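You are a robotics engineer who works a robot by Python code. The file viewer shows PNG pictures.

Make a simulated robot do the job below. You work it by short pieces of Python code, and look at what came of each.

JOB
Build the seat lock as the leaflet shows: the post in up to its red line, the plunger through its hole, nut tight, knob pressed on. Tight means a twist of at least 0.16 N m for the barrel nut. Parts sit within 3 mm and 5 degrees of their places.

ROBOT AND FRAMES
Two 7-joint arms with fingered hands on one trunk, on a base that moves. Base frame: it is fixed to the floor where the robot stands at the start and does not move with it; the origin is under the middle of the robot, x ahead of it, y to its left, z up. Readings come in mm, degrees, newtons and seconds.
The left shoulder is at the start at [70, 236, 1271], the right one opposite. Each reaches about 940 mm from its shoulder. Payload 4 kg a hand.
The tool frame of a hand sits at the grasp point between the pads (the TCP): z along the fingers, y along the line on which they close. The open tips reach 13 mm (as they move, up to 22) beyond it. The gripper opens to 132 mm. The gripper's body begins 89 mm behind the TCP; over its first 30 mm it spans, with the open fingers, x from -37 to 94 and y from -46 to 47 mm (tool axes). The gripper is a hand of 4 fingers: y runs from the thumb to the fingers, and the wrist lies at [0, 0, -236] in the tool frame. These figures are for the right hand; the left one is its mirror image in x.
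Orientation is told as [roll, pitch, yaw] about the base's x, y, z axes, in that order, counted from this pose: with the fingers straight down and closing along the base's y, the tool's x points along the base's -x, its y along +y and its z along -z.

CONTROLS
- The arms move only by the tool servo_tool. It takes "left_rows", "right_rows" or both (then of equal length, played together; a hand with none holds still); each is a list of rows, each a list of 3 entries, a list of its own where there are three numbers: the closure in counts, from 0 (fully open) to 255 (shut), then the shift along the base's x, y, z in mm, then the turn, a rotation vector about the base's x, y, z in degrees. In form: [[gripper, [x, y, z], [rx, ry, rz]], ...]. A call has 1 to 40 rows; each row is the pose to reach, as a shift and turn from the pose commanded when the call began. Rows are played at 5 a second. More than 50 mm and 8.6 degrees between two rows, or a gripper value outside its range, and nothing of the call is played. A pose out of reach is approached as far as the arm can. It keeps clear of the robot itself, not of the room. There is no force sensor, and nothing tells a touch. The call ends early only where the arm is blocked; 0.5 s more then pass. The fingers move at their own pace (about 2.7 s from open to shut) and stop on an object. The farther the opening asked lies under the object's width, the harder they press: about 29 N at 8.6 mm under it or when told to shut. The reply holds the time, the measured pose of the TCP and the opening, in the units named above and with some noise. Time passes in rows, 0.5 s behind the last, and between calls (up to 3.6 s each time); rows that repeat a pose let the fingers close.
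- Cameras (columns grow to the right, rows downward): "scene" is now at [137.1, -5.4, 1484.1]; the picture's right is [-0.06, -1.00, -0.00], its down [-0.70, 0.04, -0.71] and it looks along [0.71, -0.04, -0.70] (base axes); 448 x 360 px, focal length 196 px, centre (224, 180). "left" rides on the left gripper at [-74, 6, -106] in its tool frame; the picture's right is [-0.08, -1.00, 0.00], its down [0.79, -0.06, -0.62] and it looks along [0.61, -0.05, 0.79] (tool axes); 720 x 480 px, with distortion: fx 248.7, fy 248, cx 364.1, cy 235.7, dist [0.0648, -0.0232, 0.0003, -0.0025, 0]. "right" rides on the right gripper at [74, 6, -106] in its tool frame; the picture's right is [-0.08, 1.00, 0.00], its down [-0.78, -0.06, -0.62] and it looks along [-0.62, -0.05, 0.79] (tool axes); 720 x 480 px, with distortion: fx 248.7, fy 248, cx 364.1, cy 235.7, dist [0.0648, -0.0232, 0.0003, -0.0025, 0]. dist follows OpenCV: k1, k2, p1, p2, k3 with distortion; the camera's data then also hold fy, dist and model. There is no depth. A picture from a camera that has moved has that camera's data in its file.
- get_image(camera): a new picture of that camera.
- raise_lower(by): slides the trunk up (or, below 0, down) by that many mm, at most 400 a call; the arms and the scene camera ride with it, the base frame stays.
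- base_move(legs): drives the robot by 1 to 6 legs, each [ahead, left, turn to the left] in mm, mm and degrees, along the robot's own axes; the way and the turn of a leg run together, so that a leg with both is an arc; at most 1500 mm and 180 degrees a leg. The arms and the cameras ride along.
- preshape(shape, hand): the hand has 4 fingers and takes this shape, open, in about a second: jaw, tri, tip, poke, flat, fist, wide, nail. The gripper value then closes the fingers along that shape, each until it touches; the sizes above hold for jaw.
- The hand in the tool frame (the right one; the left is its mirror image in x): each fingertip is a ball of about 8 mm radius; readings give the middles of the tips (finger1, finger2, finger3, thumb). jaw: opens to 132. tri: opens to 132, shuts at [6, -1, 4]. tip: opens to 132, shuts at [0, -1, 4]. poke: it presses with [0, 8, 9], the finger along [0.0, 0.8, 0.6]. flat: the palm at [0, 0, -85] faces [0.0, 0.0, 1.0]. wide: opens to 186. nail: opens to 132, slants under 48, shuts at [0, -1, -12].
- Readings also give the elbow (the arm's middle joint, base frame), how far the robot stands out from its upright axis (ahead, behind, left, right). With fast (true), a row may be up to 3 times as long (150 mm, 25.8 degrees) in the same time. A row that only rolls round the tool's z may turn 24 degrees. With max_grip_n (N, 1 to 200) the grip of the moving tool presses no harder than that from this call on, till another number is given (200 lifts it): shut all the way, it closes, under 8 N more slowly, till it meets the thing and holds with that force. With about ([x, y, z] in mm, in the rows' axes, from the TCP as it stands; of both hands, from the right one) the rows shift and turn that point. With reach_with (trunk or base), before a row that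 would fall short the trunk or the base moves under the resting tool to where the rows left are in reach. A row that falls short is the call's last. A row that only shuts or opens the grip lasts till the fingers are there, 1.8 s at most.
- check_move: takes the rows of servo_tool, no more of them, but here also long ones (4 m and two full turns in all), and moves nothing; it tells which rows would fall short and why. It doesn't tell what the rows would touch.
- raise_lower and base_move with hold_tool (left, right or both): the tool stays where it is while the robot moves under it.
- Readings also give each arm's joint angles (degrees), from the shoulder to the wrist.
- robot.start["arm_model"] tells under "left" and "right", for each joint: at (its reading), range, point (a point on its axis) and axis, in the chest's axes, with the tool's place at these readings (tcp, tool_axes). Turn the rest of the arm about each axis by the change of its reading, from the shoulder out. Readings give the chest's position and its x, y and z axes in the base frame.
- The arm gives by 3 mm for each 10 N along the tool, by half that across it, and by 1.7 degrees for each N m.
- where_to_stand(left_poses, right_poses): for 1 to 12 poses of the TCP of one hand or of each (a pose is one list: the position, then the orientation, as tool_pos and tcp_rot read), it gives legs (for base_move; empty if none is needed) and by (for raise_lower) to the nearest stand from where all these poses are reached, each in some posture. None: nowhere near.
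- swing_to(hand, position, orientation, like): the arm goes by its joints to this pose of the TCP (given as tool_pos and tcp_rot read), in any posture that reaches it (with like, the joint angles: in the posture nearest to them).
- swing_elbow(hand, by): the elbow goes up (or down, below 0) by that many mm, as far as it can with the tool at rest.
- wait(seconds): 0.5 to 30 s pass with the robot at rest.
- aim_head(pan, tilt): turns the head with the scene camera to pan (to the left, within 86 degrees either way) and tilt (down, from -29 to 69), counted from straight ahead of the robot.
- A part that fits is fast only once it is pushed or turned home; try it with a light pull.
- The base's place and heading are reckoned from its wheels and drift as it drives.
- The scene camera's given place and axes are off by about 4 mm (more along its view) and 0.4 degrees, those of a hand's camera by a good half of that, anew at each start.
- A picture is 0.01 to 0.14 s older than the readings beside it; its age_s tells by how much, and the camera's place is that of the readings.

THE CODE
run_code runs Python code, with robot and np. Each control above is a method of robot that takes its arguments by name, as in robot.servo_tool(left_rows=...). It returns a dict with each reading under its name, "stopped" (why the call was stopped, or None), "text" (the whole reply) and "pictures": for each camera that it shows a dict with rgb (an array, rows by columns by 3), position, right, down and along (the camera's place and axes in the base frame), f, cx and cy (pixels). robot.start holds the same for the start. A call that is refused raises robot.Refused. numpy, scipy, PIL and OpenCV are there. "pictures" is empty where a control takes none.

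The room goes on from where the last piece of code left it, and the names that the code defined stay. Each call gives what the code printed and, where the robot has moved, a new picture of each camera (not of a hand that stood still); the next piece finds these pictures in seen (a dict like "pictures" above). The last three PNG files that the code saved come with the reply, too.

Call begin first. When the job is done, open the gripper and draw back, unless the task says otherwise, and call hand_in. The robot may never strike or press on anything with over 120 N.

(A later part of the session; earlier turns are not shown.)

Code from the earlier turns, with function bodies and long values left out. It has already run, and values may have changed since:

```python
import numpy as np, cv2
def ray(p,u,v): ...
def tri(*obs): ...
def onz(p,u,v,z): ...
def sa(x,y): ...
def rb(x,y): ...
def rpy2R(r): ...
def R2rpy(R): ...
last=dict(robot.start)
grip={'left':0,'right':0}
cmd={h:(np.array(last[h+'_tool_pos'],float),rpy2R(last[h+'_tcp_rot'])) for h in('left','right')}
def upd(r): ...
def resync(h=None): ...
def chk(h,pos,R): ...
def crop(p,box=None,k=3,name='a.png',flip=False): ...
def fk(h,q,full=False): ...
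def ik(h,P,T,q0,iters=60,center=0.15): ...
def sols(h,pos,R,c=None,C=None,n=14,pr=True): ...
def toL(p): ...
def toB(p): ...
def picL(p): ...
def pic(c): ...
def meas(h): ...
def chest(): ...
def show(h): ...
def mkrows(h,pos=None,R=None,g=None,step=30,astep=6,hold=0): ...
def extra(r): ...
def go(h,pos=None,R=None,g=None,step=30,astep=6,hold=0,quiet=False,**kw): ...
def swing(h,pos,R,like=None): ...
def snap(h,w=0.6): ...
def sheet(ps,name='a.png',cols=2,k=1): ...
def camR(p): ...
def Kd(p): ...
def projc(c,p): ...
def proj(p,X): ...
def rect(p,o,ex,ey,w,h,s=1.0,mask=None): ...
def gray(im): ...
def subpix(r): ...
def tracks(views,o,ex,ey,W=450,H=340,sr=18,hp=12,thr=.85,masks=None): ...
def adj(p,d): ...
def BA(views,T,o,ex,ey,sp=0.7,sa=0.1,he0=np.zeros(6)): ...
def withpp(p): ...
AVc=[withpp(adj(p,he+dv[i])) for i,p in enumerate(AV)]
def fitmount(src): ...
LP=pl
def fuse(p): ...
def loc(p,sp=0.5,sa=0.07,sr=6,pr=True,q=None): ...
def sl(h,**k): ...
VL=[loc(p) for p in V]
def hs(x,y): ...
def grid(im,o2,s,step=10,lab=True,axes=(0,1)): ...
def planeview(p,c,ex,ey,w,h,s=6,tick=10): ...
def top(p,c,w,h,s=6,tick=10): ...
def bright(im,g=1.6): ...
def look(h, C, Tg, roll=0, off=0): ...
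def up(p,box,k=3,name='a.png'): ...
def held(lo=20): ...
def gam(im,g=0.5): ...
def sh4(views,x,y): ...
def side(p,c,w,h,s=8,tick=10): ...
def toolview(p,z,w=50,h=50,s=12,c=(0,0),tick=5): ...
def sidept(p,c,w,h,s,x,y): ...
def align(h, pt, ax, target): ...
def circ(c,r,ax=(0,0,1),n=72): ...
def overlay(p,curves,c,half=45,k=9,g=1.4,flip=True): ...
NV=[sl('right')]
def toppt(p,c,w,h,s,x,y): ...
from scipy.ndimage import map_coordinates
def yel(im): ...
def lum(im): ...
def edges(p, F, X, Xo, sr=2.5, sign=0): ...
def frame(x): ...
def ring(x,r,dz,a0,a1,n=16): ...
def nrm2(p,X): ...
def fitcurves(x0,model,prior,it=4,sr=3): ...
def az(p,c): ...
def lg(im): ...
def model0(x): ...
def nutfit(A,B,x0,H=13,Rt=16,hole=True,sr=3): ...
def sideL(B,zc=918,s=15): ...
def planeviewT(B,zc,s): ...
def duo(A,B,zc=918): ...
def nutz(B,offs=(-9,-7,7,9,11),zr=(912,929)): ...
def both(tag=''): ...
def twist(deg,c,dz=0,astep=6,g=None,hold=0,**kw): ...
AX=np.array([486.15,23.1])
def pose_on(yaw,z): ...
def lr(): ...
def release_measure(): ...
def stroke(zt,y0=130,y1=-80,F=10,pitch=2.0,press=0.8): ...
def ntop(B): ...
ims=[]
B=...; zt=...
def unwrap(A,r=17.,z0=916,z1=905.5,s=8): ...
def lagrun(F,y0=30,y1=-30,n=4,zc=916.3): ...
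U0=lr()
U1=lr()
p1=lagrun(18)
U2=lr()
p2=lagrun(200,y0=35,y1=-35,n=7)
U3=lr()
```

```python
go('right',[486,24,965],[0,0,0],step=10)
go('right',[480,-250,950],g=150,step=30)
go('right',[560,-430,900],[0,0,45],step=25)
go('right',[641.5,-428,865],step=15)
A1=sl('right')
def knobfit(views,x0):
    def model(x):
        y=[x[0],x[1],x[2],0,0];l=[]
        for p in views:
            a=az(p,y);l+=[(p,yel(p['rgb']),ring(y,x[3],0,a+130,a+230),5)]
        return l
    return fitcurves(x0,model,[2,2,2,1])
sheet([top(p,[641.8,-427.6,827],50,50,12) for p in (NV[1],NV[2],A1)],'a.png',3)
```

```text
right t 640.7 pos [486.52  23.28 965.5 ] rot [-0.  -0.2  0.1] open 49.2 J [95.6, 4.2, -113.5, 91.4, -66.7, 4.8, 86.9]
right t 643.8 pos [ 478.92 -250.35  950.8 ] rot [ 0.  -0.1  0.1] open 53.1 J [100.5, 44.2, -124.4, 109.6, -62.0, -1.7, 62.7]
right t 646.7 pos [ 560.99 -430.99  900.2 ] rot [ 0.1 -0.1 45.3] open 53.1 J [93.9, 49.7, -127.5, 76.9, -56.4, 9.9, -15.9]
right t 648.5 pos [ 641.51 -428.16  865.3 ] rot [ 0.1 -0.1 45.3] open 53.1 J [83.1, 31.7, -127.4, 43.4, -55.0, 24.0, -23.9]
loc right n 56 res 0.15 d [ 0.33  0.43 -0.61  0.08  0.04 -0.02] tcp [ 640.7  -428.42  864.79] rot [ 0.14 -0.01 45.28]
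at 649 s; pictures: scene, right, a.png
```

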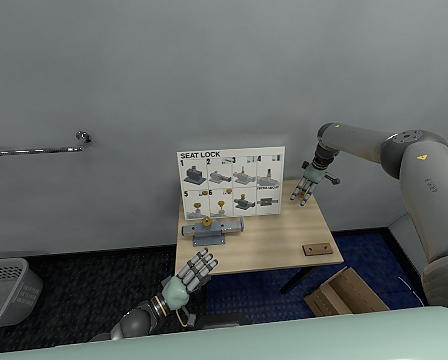

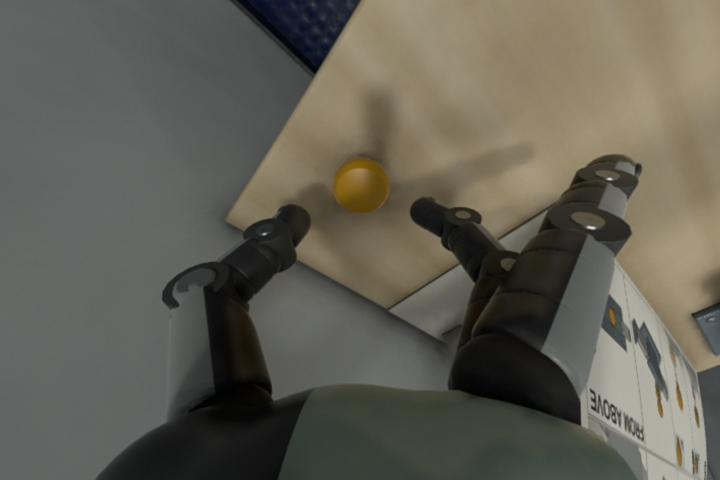

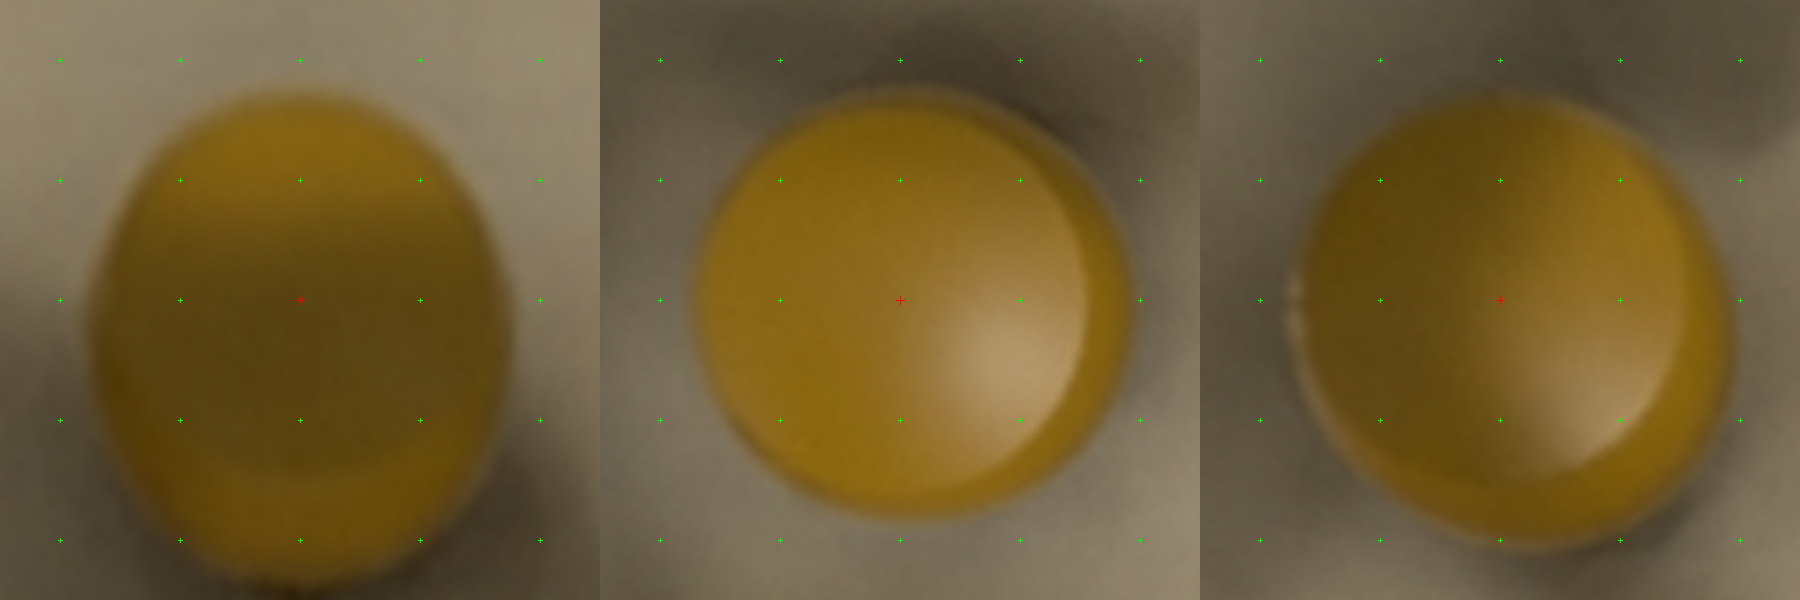

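```python
go('right',[642,-426.6,826.8],step=6)
A1=sl('right')
ims=[toolview(A1,A1['tv'][2]-828.3,70,60,8)]
go('right',g=255,hold=4,max_grip_n=10)
A2=sl('right');print(A2['tips'])
go('right',[642,-426.6,836],step=3)
A3=sl('right');print(A3['tips'])
sheet(ims+[toolview(a,A1['tv'][2]-828.3,70,60,8) for a in(A2,A3)],'a.png',3)
```

```text
right t 651.2 pos [ 643.79 -425.85  825.8 ] rot [ 0.1 -0.1 45.3] open 53.1 J [77.1, 26.7, -129.1, 33.6, -51.4, 27.9, -24.3]
loc right n 1 res 0.00 d [0. 0. 0. 0. 0. 0.] tcp [ 643.58 -425.94  826.07] rot [ 0.18 -0.1  45.25]
right t 654.2 pos [ 643.67 -426.28  827.4 ] rot [ 0.1 -0.1 45.3] open 31.5 J [77.2, 26.9, -128.9, 33.9, -51.5, 27.7, -24.3]
loc right n 5 res 0.00 d [0. 0. 0. 0. 0. 0.] tcp [ 643.26 -426.16  827.01] rot [ 0.18 -0.1  45.24]
[[ 23.1  77.6   4.2]
 [  0.5  22.9   4.3]
 [-23.2  83.1   1.6]
 [  0.  -25.9   2.9]]
right t 655.9 pos [ 641.71 -426.18  835.3 ] rot [ 0.1 -0.1 45.3] open 31.1 J [78.7, 28.3, -128.1, 36.6, -52.5, 26.3, -24.3]
loc right n 43 res 0.12 d [ 0.33  0.46 -0.35  0.07 -0.03  0.01] tcp [ 641.79 -426.92  836.06] rot [ 0.11 -0.01 45.25]
[[ 23.1  77.6   4.2]
 [  0.5  22.9   4.3]
 [-23.6  82.2   1.9]
 [  0.4 -24.9   3. ]]
at 657 s; pictures: scene, right, a.png
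```

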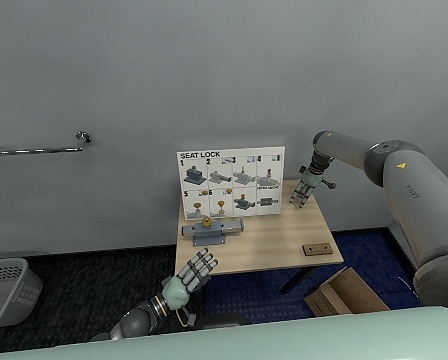

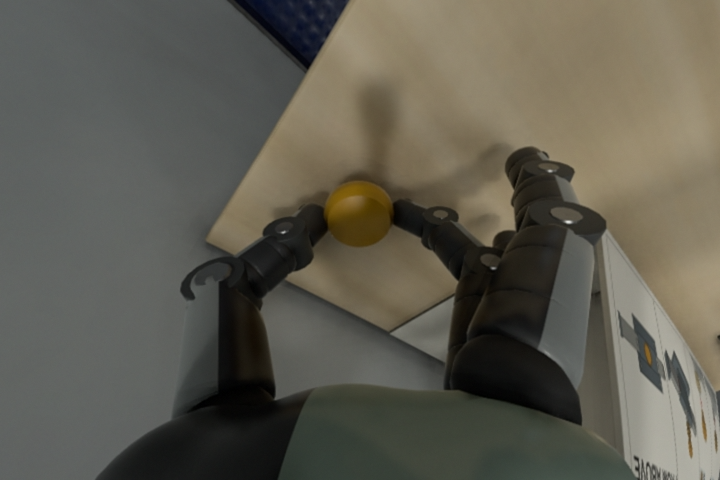

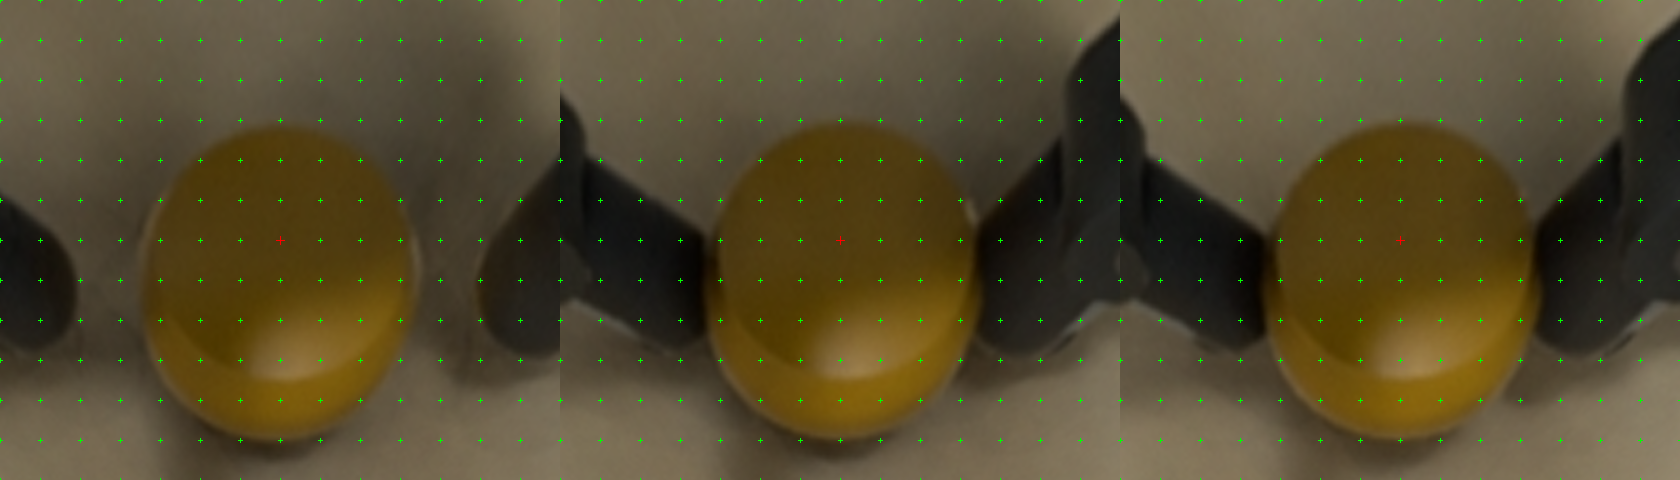

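```python
GG=[]
for p,o in [([600,-410,850],None),([490,-360,865],None),([460,-220,920],[0,0,20]),([470,-90,970],[0,0,0]),([486.3,23.8,970],None)]:
    r=go('right',p,o,step=8,astep=3)
    GG.append(pic('right'))
    if r['bad'] or last['right_opening']<24: break
sheet([bright(g['rgb'][165:265,310:410]) for g in GG],'a.png',5,3)
A1=sl('right');B1=sl('left')
sheet([side(B1,[486.15,23.1,945],60,70,13,5),toolview(A1,-1.5,60,70,13)],'b.png',2)
```

```text
right t 658.3 pos [ 599.29 -409.4   852.5 ] rot [ 0.3 -0.4 45.3] open 31.1 J [83.7, 40.1, -122.6, 60.8, -54.5, 12.9, -19.0]
right t 662.5 pos [ 489.98 -360.01  865.1 ] rot [ 0.3 -0.4 45.3] open 31.1 J [85.9, 54.5, -119.4, 94.3, -57.0, -4.4, -6.1]
right t 667.0 pos [ 459.79 -219.41  920.5 ] rot [ 0.2 -0.1 20.1] open 31.8 J [86.4, 43.9, -110.8, 109.3, -68.5, -10.0, 43.9]
right t 671.8 pos [467.95 -89.8  970.9 ] rot [ 0.1 -0.1  0.1] open 31.8 J [88.5, 25.3, -103.8, 105.8, -76.2, -5.5, 80.0]
right t 675.4 pos [486.41  24.79 970.5 ] rot [ 0.1 -0.1  0.1] open 31.4 J [87.0, 6.9, -101.6, 89.2, -77.8, -3.1, 82.2]
loc right n 76 res 0.06 d [-0.89 -0.27  0.55 -0.02 -0.05 -0.01] tcp [486.53  23.21 969.67] rot [ 0.1  -0.18  0.06]
loc left n 91 res 0.11 d [ 0.01 -0.16 -1.7   0.12 -0.04 -0.01]
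at 677 s; pictures: scene, right, a.png, b.png
```

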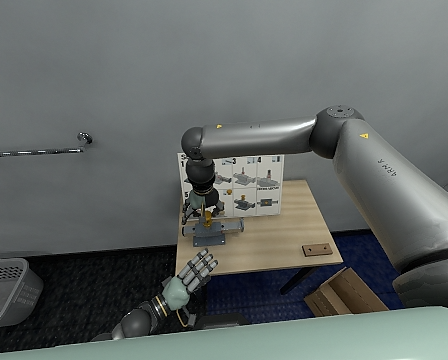

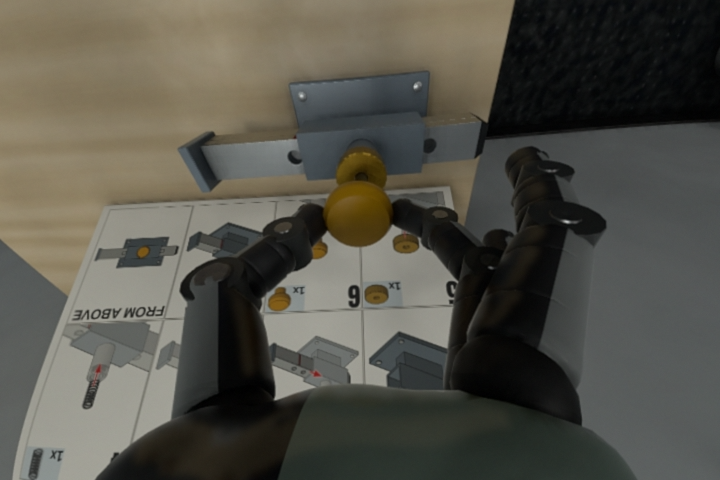

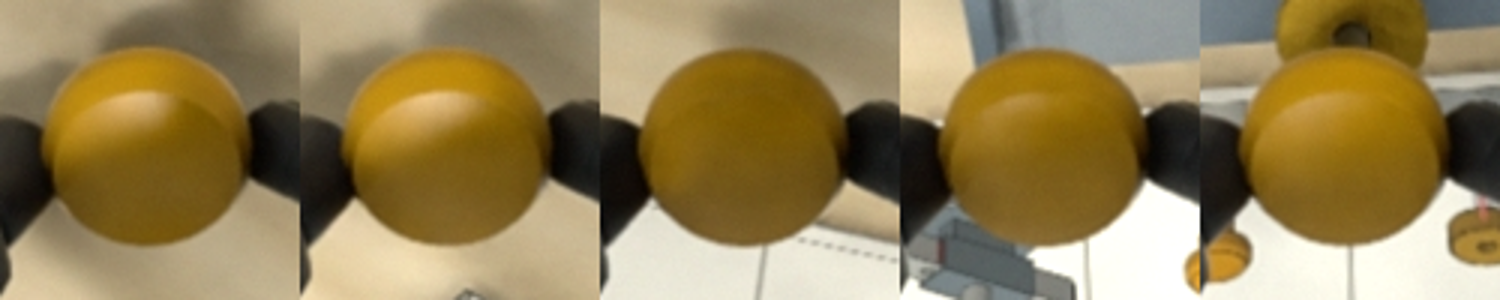

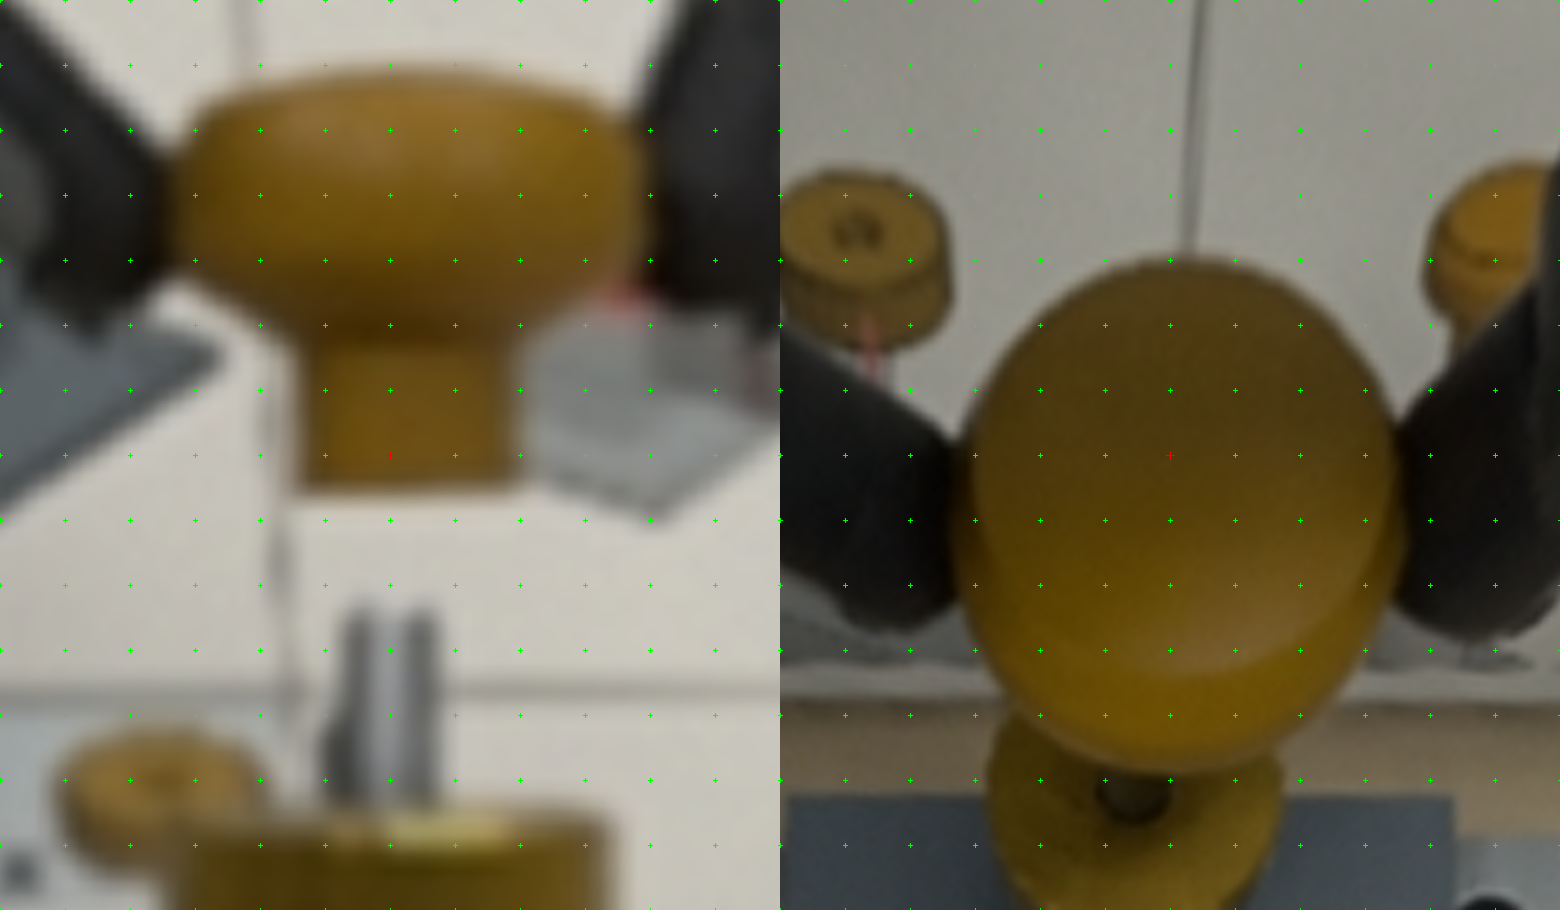

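```python
def lat(B,z0,z1,half=14,F=None):
    c=np.array([486.15,23.1,0]);d=c-B['position'];d[2]=0;d/=np.linalg.norm(d);e=np.array([d[1],-d[0],0]);L=B['rgb'][...,2].astype(np.float32) if F is None else F
    o=np.arange(-half,half,.02);v=0
    for z in np.linspace(z0,z1,7):
        uv=proj(B,c+e*o[:,None]+[0,0,z]);v=v+map_coordinates(L,[uv[:,1],uv[:,0]],order=3)/7
    g=v[50:]-v[:-50];oo=o[25:-25];l=oo[(g*(oo<0)).argmin()];r=oo[(g*(oo>0)).argmax()]
    return (l+r)/2,r-l,e
m1=lat(B1,943.5,947);print(m1,lat(B1,928.5,931.5,7))
twist(80,AX,0,astep=4)
A2=sl('right');B2=sl('left');m2=lat(B2,943.5,947);print(m2,lat(B2,928.5,931.5,7))
rows=[];rhs=[]
for A,m in((A1,m1),(A2,m2)):
    e=m[2];rows.append((e@A['Rv'])[:2]);rhs.append(m[0]-e@(A['tv']+A['Rv'][:,2]*25-np.array([486.15,23.1,0])))
nk=np.linalg.solve(rows,rhs);print('neck in tool',nk)
sheet([side(B2,[486.15,23.1,945],60,70,13,5),toolview(A2,-2.1,60,70,13)],'b.png',2)
```

```text
(np.float64(1.3799999999996722), np.float64(16.759999999999643), array([-0.16, -0.99,  0.  ])) (np.float64(-0.05000000000014815), np.float64(7.579999999999838), array([-0.16, -0.99,  0.  ]))
loc right n 52 res 0.12 d [ 0.5  -1.21 -0.2   0.06 -0.05 -0.04] tcp [484.96  22.37 969.15] rot [ 0.08  0.06 79.85]
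loc left n 94 res 0.11 d [ 0.07 -0.12 -1.72  0.11 -0.05 -0.02]
(np.float64(1.759999999999664), np.float64(16.759999999999643), array([-0.16, -0.99,  0.  ])) (np.float64(0.05999999999984951), np.float64(7.319999999999844), array([-0.16, -0.99,  0.  ]))
neck in tool [ 0.8 -1.5]
at 682 s; pictures: scene, right, b.png
```

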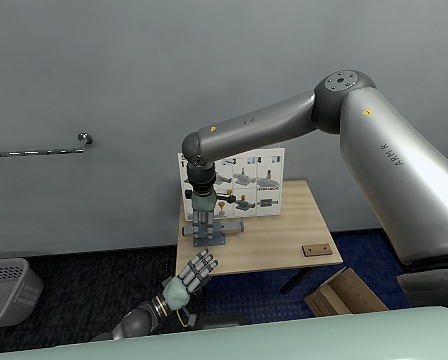

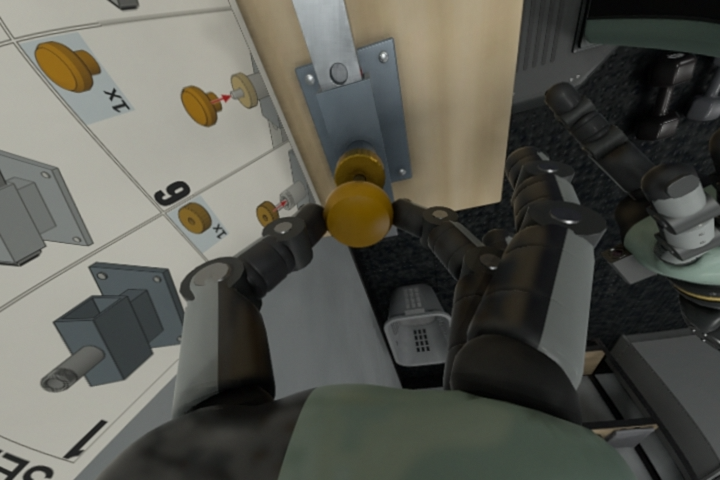

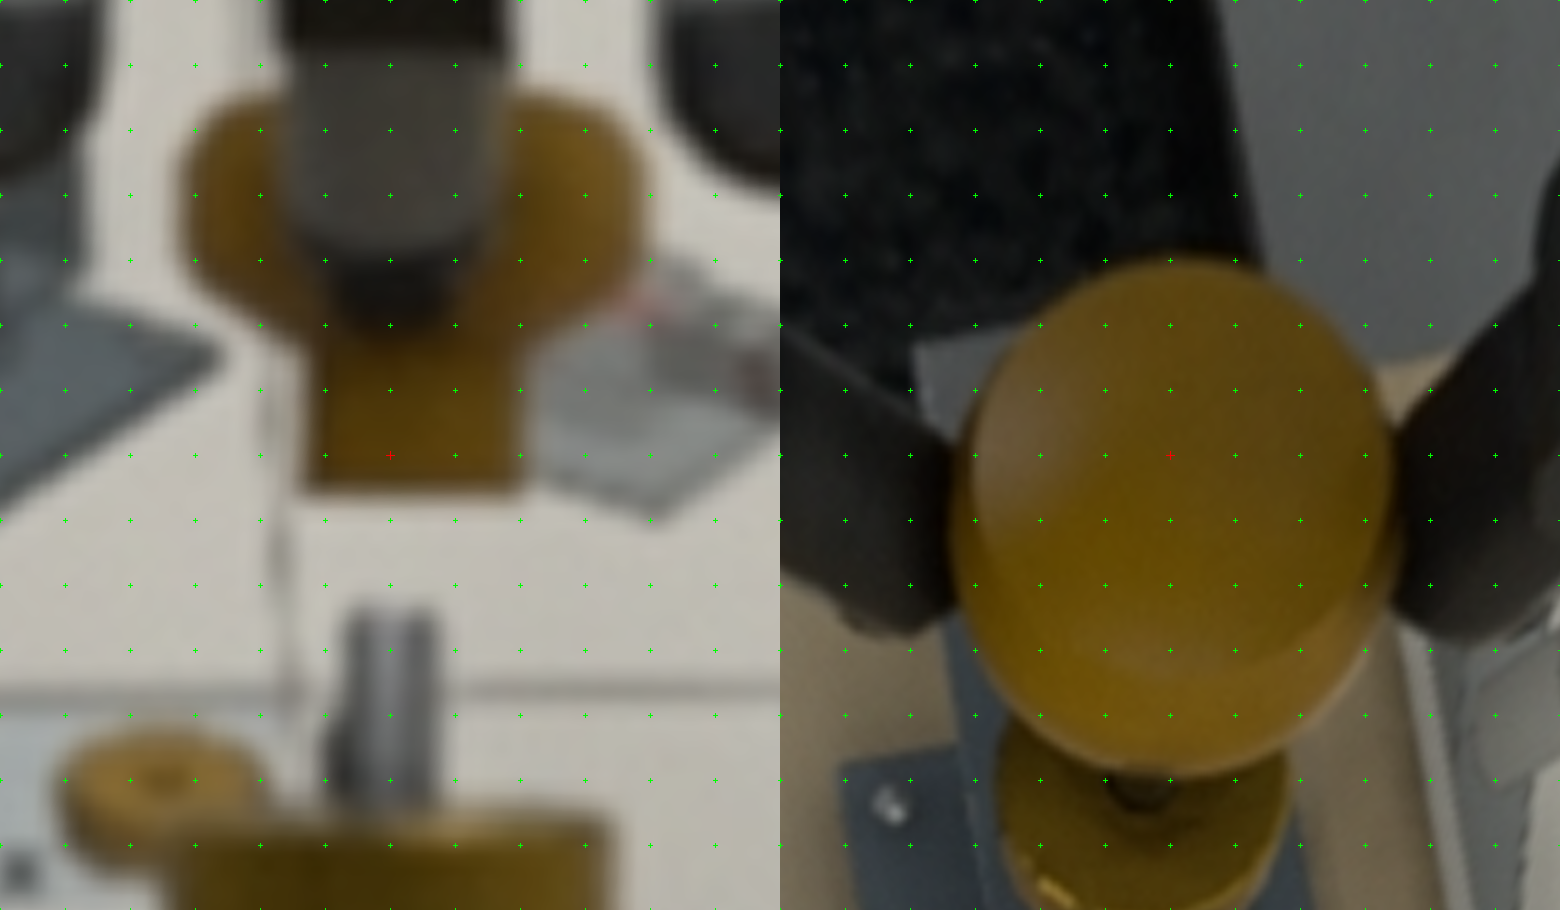

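```python
twist(-80,AX,0,astep=4)
nk=np.array([1.05,-1.4,27.6])
for z in(938,935):
    A=lr();b=A['tv']+A['Rv']@nk;print('neck bottom',b)
    go('right',cmd['right'][0]+np.array([486.15,23.1,z])-b,step=1.5,quiet=True)
A=lr();B=loc(snap('left',0),pr=False);b=A['tv']+A['Rv']@nk;print('neck bottom',b,lat(B,937,941))
ims=[side(B,[486.15,23.1,935],50,70,10,5)]
go('right',cmd['right'][0]+np.array([486.15-b[0],23.1-b[1],0])*.7+[0,0,-2],step=1,quiet=True)
for i in range(2):
    go('right',cmd['right'][0]+[0,0,-2.5],step=.8,quiet=True)
    A=lr();B=loc(snap('left',0),pr=False);print(cmd['right'][0],A['tv'],A['tv']+A['Rv']@nk,A['open']);ims.append(side(B,[486.15,23.1,935],50,70,10,5))
sheet(ims,'a.png',3)
```

```text
neck bottom [485.29  21.9  942.22]
neck bottom [486.43  23.21 937.92]
neck bottom [486.36  22.28 935.2 ] (np.float64(0.4199999999996926), np.float64(17.35999999999963), array([-0.16, -0.99,  0.  ]))
[486.73  25.46 958.36] [486.53  24.3  958.58] [485.52  22.96 930.98] 31.3
[486.73  25.46 955.86] [485.71  24.68 955.76] [484.7   23.34 928.15] 31.3
at 694 s; pictures: scene, right, a.png
```

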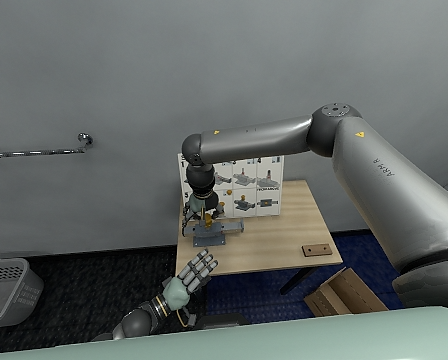

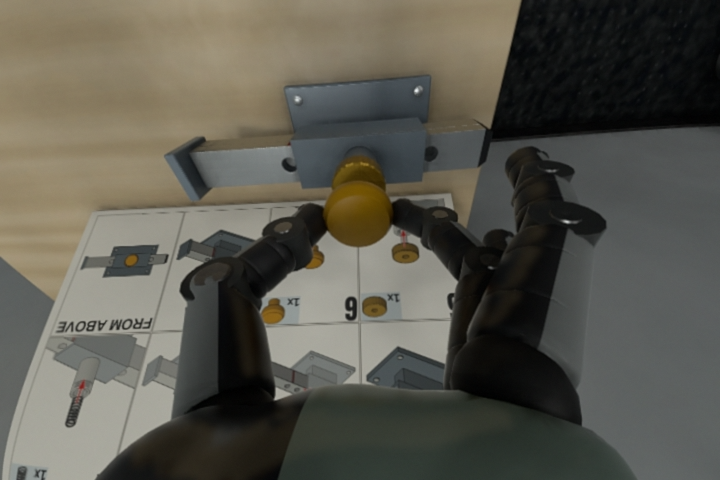

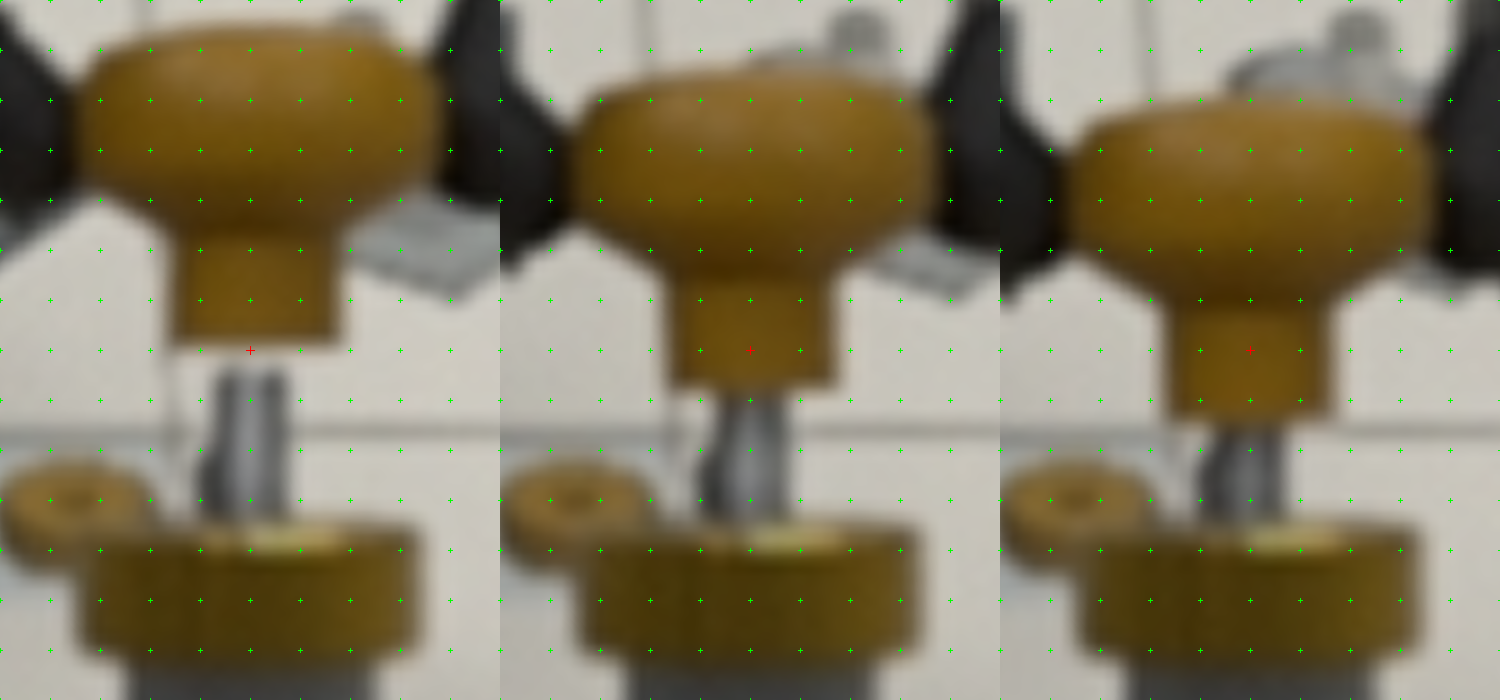

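```python
def neckz(B):
    c=np.array([486.15,23.1,0]);d=c-B['position'];d[2]=0;d/=np.linalg.norm(d);e=np.array([d[1],-d[0],0]);L=B['rgb'][...,2].astype(np.float32)
    z=np.arange(915,962,.02);out=[]
    v=0
    for o in (5.8,6.2,6.6):
        uv=proj(B,c+e*o+z[:,None]*np.array([0,0,1.]));v=v+map_coordinates(L,[uv[:,1],uv[:,0]],order=3)
    g=v[50:]-v[:-50];zz=z[25:-25];b=zz[(g*(zz<936)).argmin()]
    v=0
    for o in (-9,-8,-7,-6):
        uv=proj(B,c+e*o+z[:,None]*np.array([0,0,1.]));v=v+map_coordinates(L,[uv[:,1],uv[:,0]],order=3)
    g=v[50:]-v[:-50];t=zz[(g*(zz>940)).argmax()]
    return round(b,2),round(t,2)
print(neckz(B));ims=[];prev=neckz(B)[1]
for i in range(6):
    go('right',cmd['right'][0]+[0.7 if i==0 else 0,0,-2],step=.7,quiet=True)
    A=lr();B=loc(snap('left',0),pr=False);nz=neckz(B);print(cmd['right'][0],A['tv'],nz,A['open']);ims.append(side(B,[486.15,23.1,935],50,60,8,5))
    if prev-nz[1]<0.6: break
    prev=nz[1]
sheet(ims,'a.png',3)
```

```text
(np.float64(927.74), np.float64(959.88))
[487.43  25.46 953.86] [486.9   25.74 953.88] (np.float64(926.3), np.float64(958.24)) 31.3
[487.43  25.46 951.86] [487.05  25.77 952.68] (np.float64(925.14), np.float64(956.5)) 31.3
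[487.43  25.46 949.86] [486.93  24.95 950.4 ] (np.float64(922.74), np.float64(954.52)) 31.6
[487.43  25.46 947.86] [486.9   24.99 948.8 ] (np.float64(921.4), np.float64(953.02)) 32.1
[487.43  25.46 945.86] [487.48  24.8  948.4 ] (np.float64(921.64), np.float64(953.08)) 32.3
at 701 s; pictures: scene, right, a.png
```

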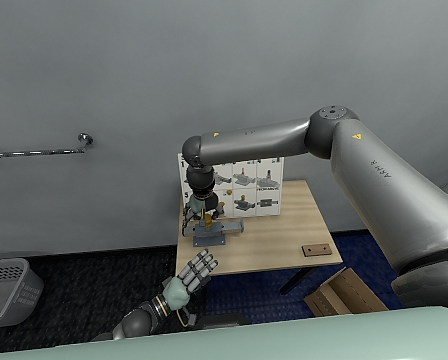

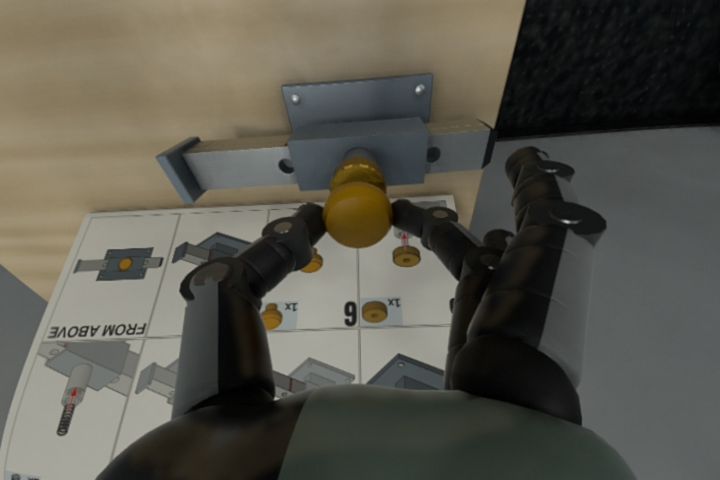

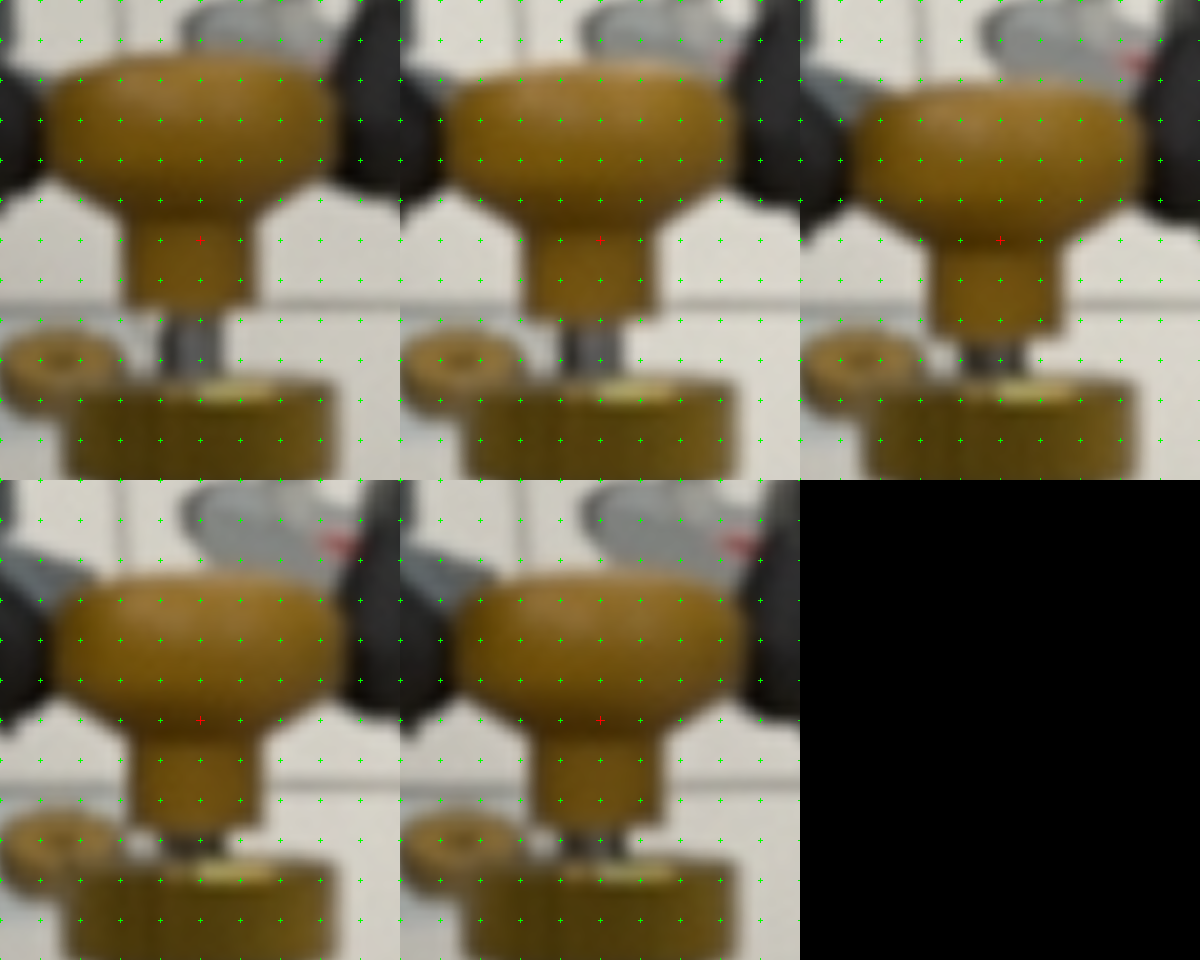

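```python
go('right',cmd['right'][0]+[0,0,2.5],quiet=True)
go('right',g=150,hold=4,max_grip_n=200)
go('right',[486.5,24,995],step=10)
B=loc(snap('left'),pr=False);print('free',neckz(B));KB0=B
ims=[]
for sh,g in(('fist',0),('poke',0),('tip',255)):
    upd(robot.preshape(shape=sh,hand='right'));grip['right']=0
    if g: go('right',g=g,hold=5,quiet=True)
    upd(robot.wait(seconds=1))
    a=lr();b=loc(snap('left',0),pr=False);print(sh,a['tips'].tolist(),a['tv']);ims.append(planeview(b,a['tv']+[0,0,10],-a['Rv'][:,1],a['Rv'][:,2],130,130,4.5))
sheet(ims,'a.png',3)
```

```text
right t 703.9 pos [487.98  26.55 948.6 ] rot [ 0.1 -0.1  0.5] open 53.9 J [87.5, 5.4, -106.9, 87.4, -72.5, -2.0, 81.7]
right t 705.4 pos [485.24  23.53 994.2 ] rot [ 0.1 -0.1  0.1] open 53.9 J [96.8, 5.2, -110.9, 92.7, -69.3, 5.6, 87.3]
free (np.float64(921.62), np.float64(953.04))
fist [[22.5, -40.4, -99.1], [-0.5, -3.9, 5.2], [-23.4, -40.2, -102.3], [0.0, -12.3, -0.2]] [486.28  23.64 994.83]
poke [[23.2, 11.2, -33.2], [0.0, 11.3, -33.1], [-22.7, 11.0, -34.2], [-0.5, -0.3, 4.0]] [486.13  23.6  994.8 ]
tip [[23.2, 78.1, 4.3], [-0.3, 3.5, 4.8], [-23.2, 84.1, 2.4], [-0.6, -7.0, 3.1]] [486.14  23.57 994.73]
at 721 s; pictures: scene, right, a.png
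```

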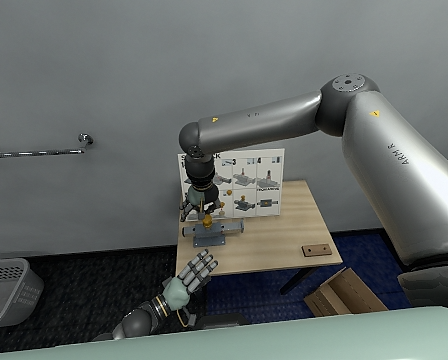

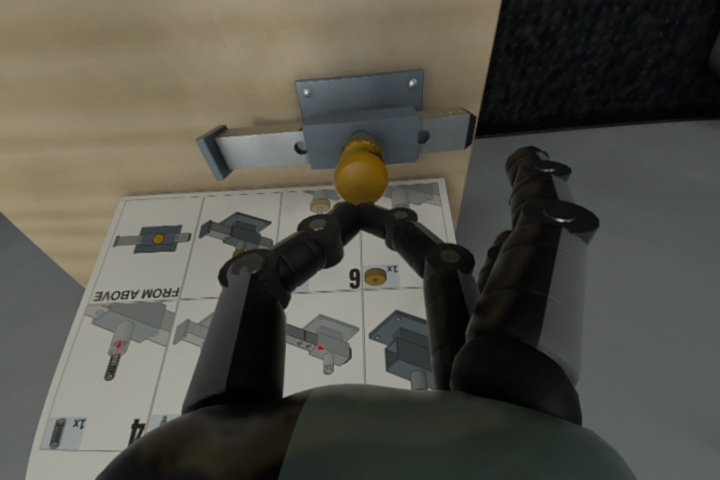

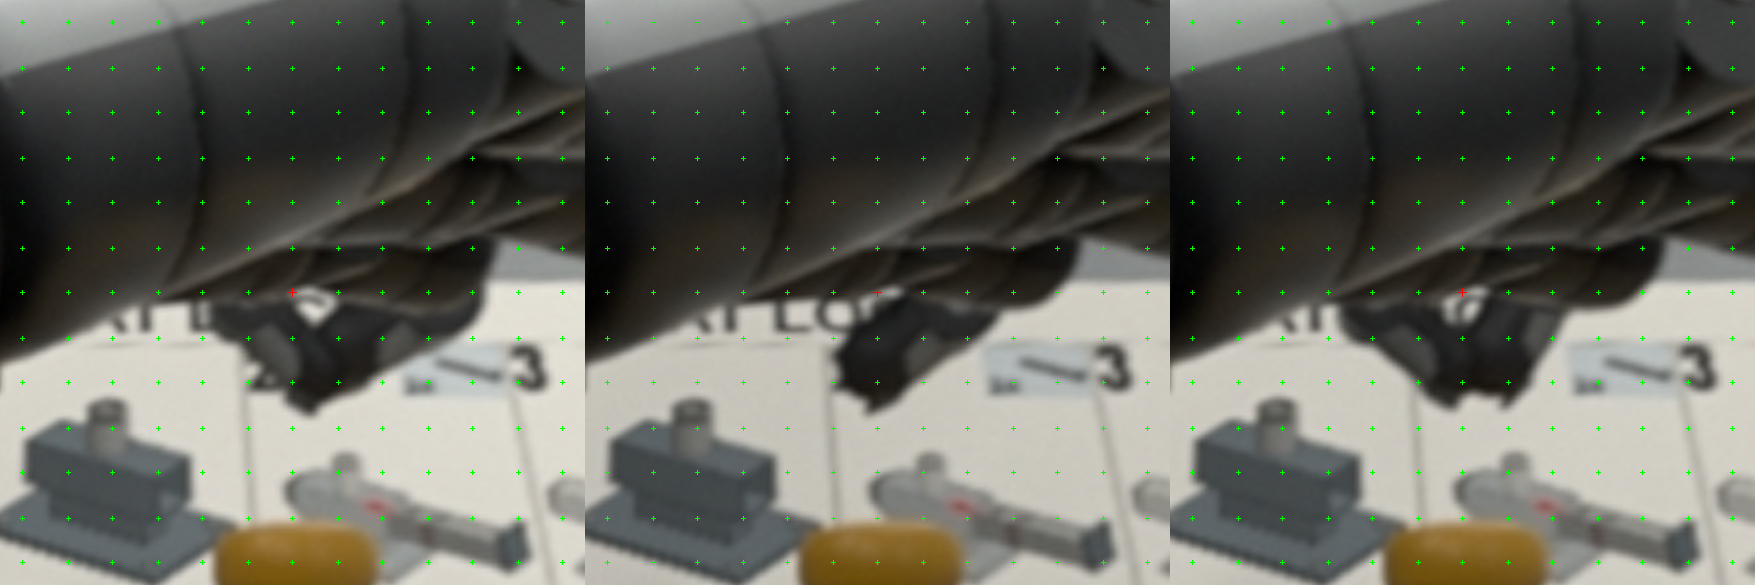

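```python
go('right',[486.5,27,970],step=6)
A=lr();off=A['tv']-cmd['right'][0];print(off);ims=[]
for i in range(9):
    go('right',cmd['right'][0]+[0,0,-2.5],step=1,quiet=True)
    A=lr();B=loc(snap('left',0),pr=False);d=A['tv']-cmd['right'][0]-off
    print('z %.1f'%cmd['right'][0][2],'give',d,'F %.0f'%(d[2]/.3),neckz(B),A['tips'][[1,3]].tolist());ims.append(side(B,[486.15,23.1,945],50,80,6,5))
    if d[2]>10 or np.abs(d[:2]).max()>4 or last['stopped']: break
go('right',[486.5,27,985],step=4)
B=loc(snap('left'),pr=False);print('free',neckz(B));ims.append(side(B,[486.15,23.1,945],50,80,6,5))
sheet(ims,'a.png',5)
```

```text
right t 722.7 pos [487.74  29.67 971.4 ] rot [ 0.1 -0.1  0.1] open 0.0 J [94.3, 4.2, -112.2, 90.5, -67.9, 3.8, 86.3]
[-0.17 -0.7   0.14]
z 967.5 give [0.26 0.23 1.25] F 4 (np.float64(921.62), np.float64(947.1)) [[-0.3, 3.5, 4.8], [-0.6, -7.0, 3.1]]
z 965.0 give [0.49 0.71 3.67] F 12 (np.float64(921.68), np.float64(947.14)) [[-0.3, 3.5, 4.8], [0.4, -6.6, 2.1]]
z 962.5 give [0.48 0.47 6.02] F 20 (np.float64(921.54), np.float64(947.28)) [[-0.3, 3.5, 4.8], [0.4, -6.6, 2.1]]
z 960.0 give [0.56 0.7  8.41] F 28 (np.float64(921.64), np.float64(946.82)) [[-0.3, 3.5, 4.8], [0.4, -6.6, 2.1]]
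z 957.5 give [ 0.57  0.8  10.75] F 36 (np.float64(921.5), np.float64(946.88)) [[0.3, 3.0, 4.1], [0.4, -6.6, 2.1]]
right t 731.8 pos [485.92  27.14 986.  ] rot [ 0.1 -0.1  0. ] open 0.0 J [95.4, 4.8, -110.7, 91.6, -69.4, 4.6, 86.7]
free (np.float64(921.62), np.float64(953.28))
at 732 s; pictures: scene, right, a.png
```

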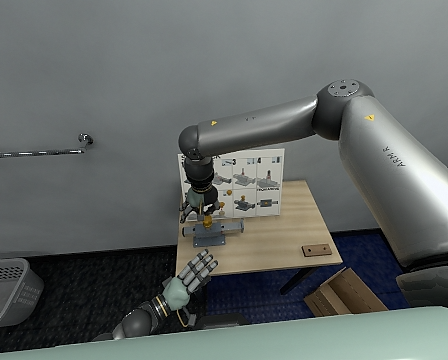

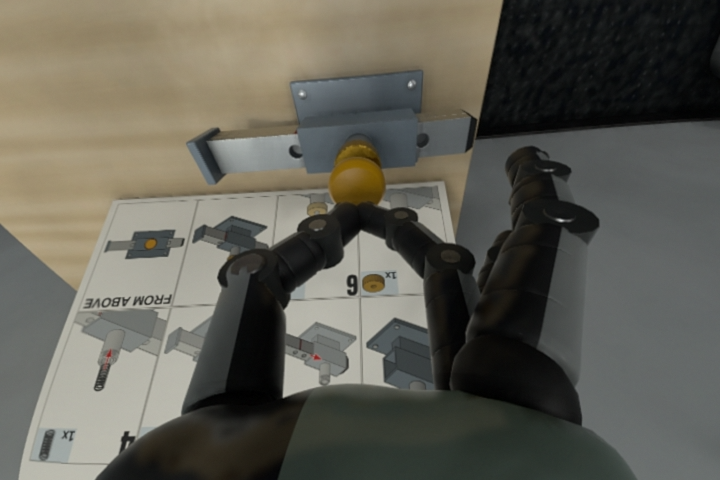

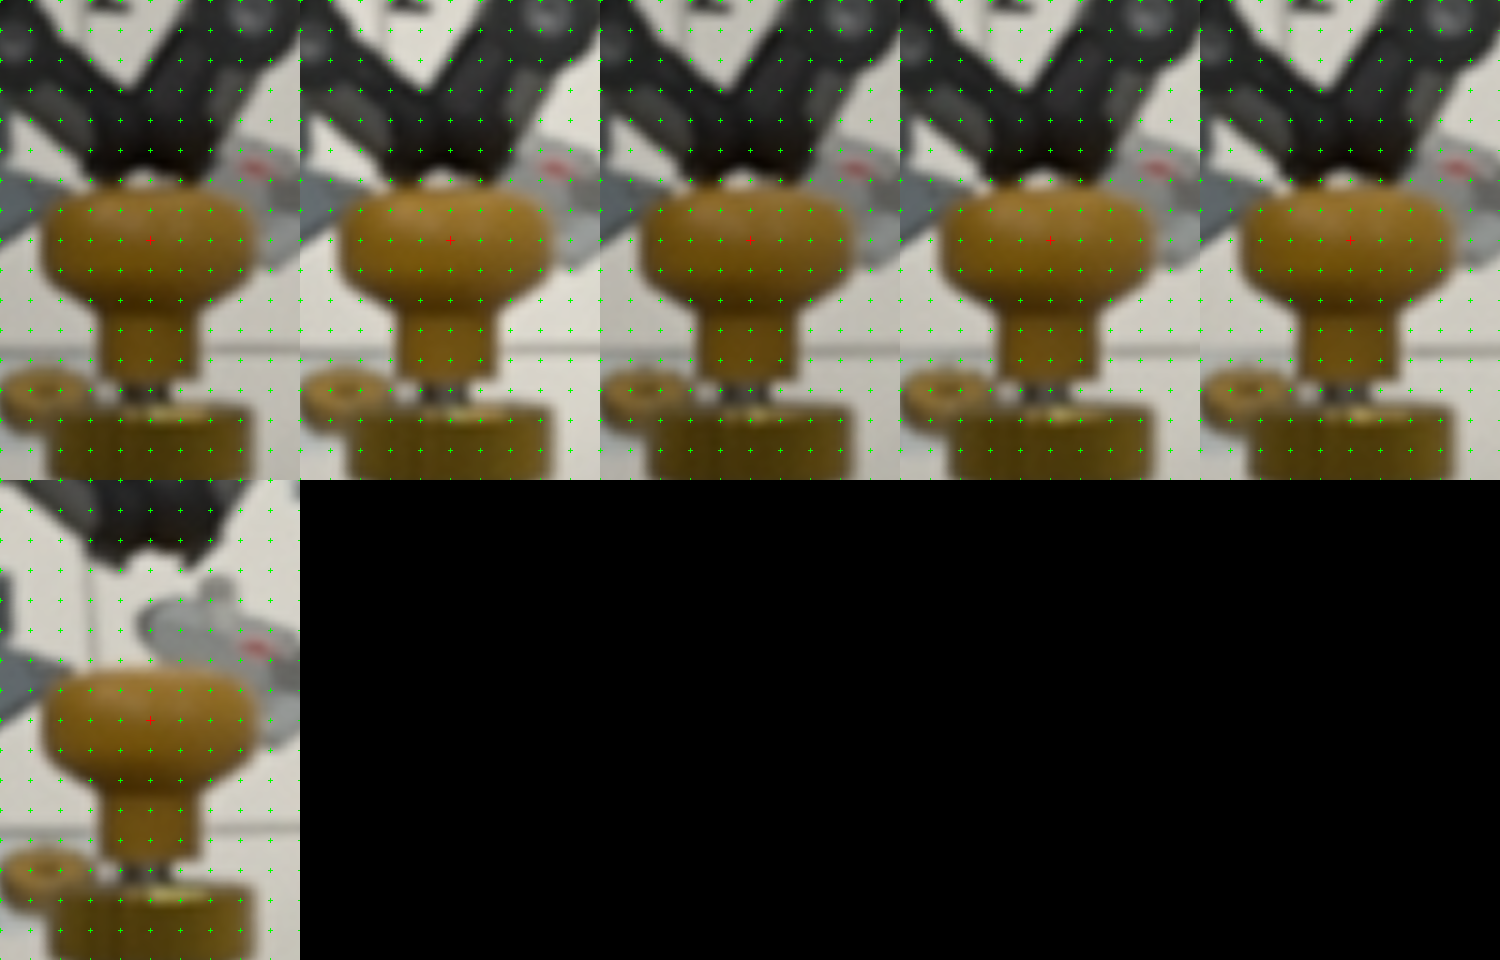

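```python
o_,ex_,ey_=LP
def leaf(p,x,y,w,h,s): return rect(p,o_+ex_*x+ey_*y,ex_,ey_,w,h,s)[0]
go('right',[486,-150,985],step=25,g=200)
go('right',[500,-160,930],[0,0,90],astep=8)
go('right',[500,-165,880],step=15)
Q1=sl('right');Q1['rgb']=np.mean([pic('right')['rgb'] for i in range(5)],0).astype(np.uint8)
sheet([bright(leaf(p,225,200,100,90,9),1.4) for p in(Q1,VL[1],VL[7],AVc[13])],'a.png',2)
```

```text
right t 734.6 pos [ 485.98 -149.68  984.8 ] rot [ 0.2 -0.1  0. ] open 27.5 J [98.6, 31.6, -116.5, 108.1, -66.6, 0.1, 74.8]
right t 737.7 pos [ 500.53 -159.21  929.6 ] rot [ 0.4 -0.1 90.3] open 27.5 J [98.9, 27.1, -127.5, 101.8, -55.8, 1.6, -17.8]
right t 738.8 pos [ 501.17 -164.69  878.9 ] rot [ 0.5 -0.1 90. ] open 27.7 J [90.5, 27.1, -125.5, 95.9, -54.9, -2.7, -22.4]
loc right n 43 res 0.13 d [ 0.2  -1.01 -0.18  0.04  0.03 -0.04] tcp [ 500.25 -166.16  878.22] rot [ 0.41 -0.02 90.12]
at 739 s; pictures: scene, right, a.png
```

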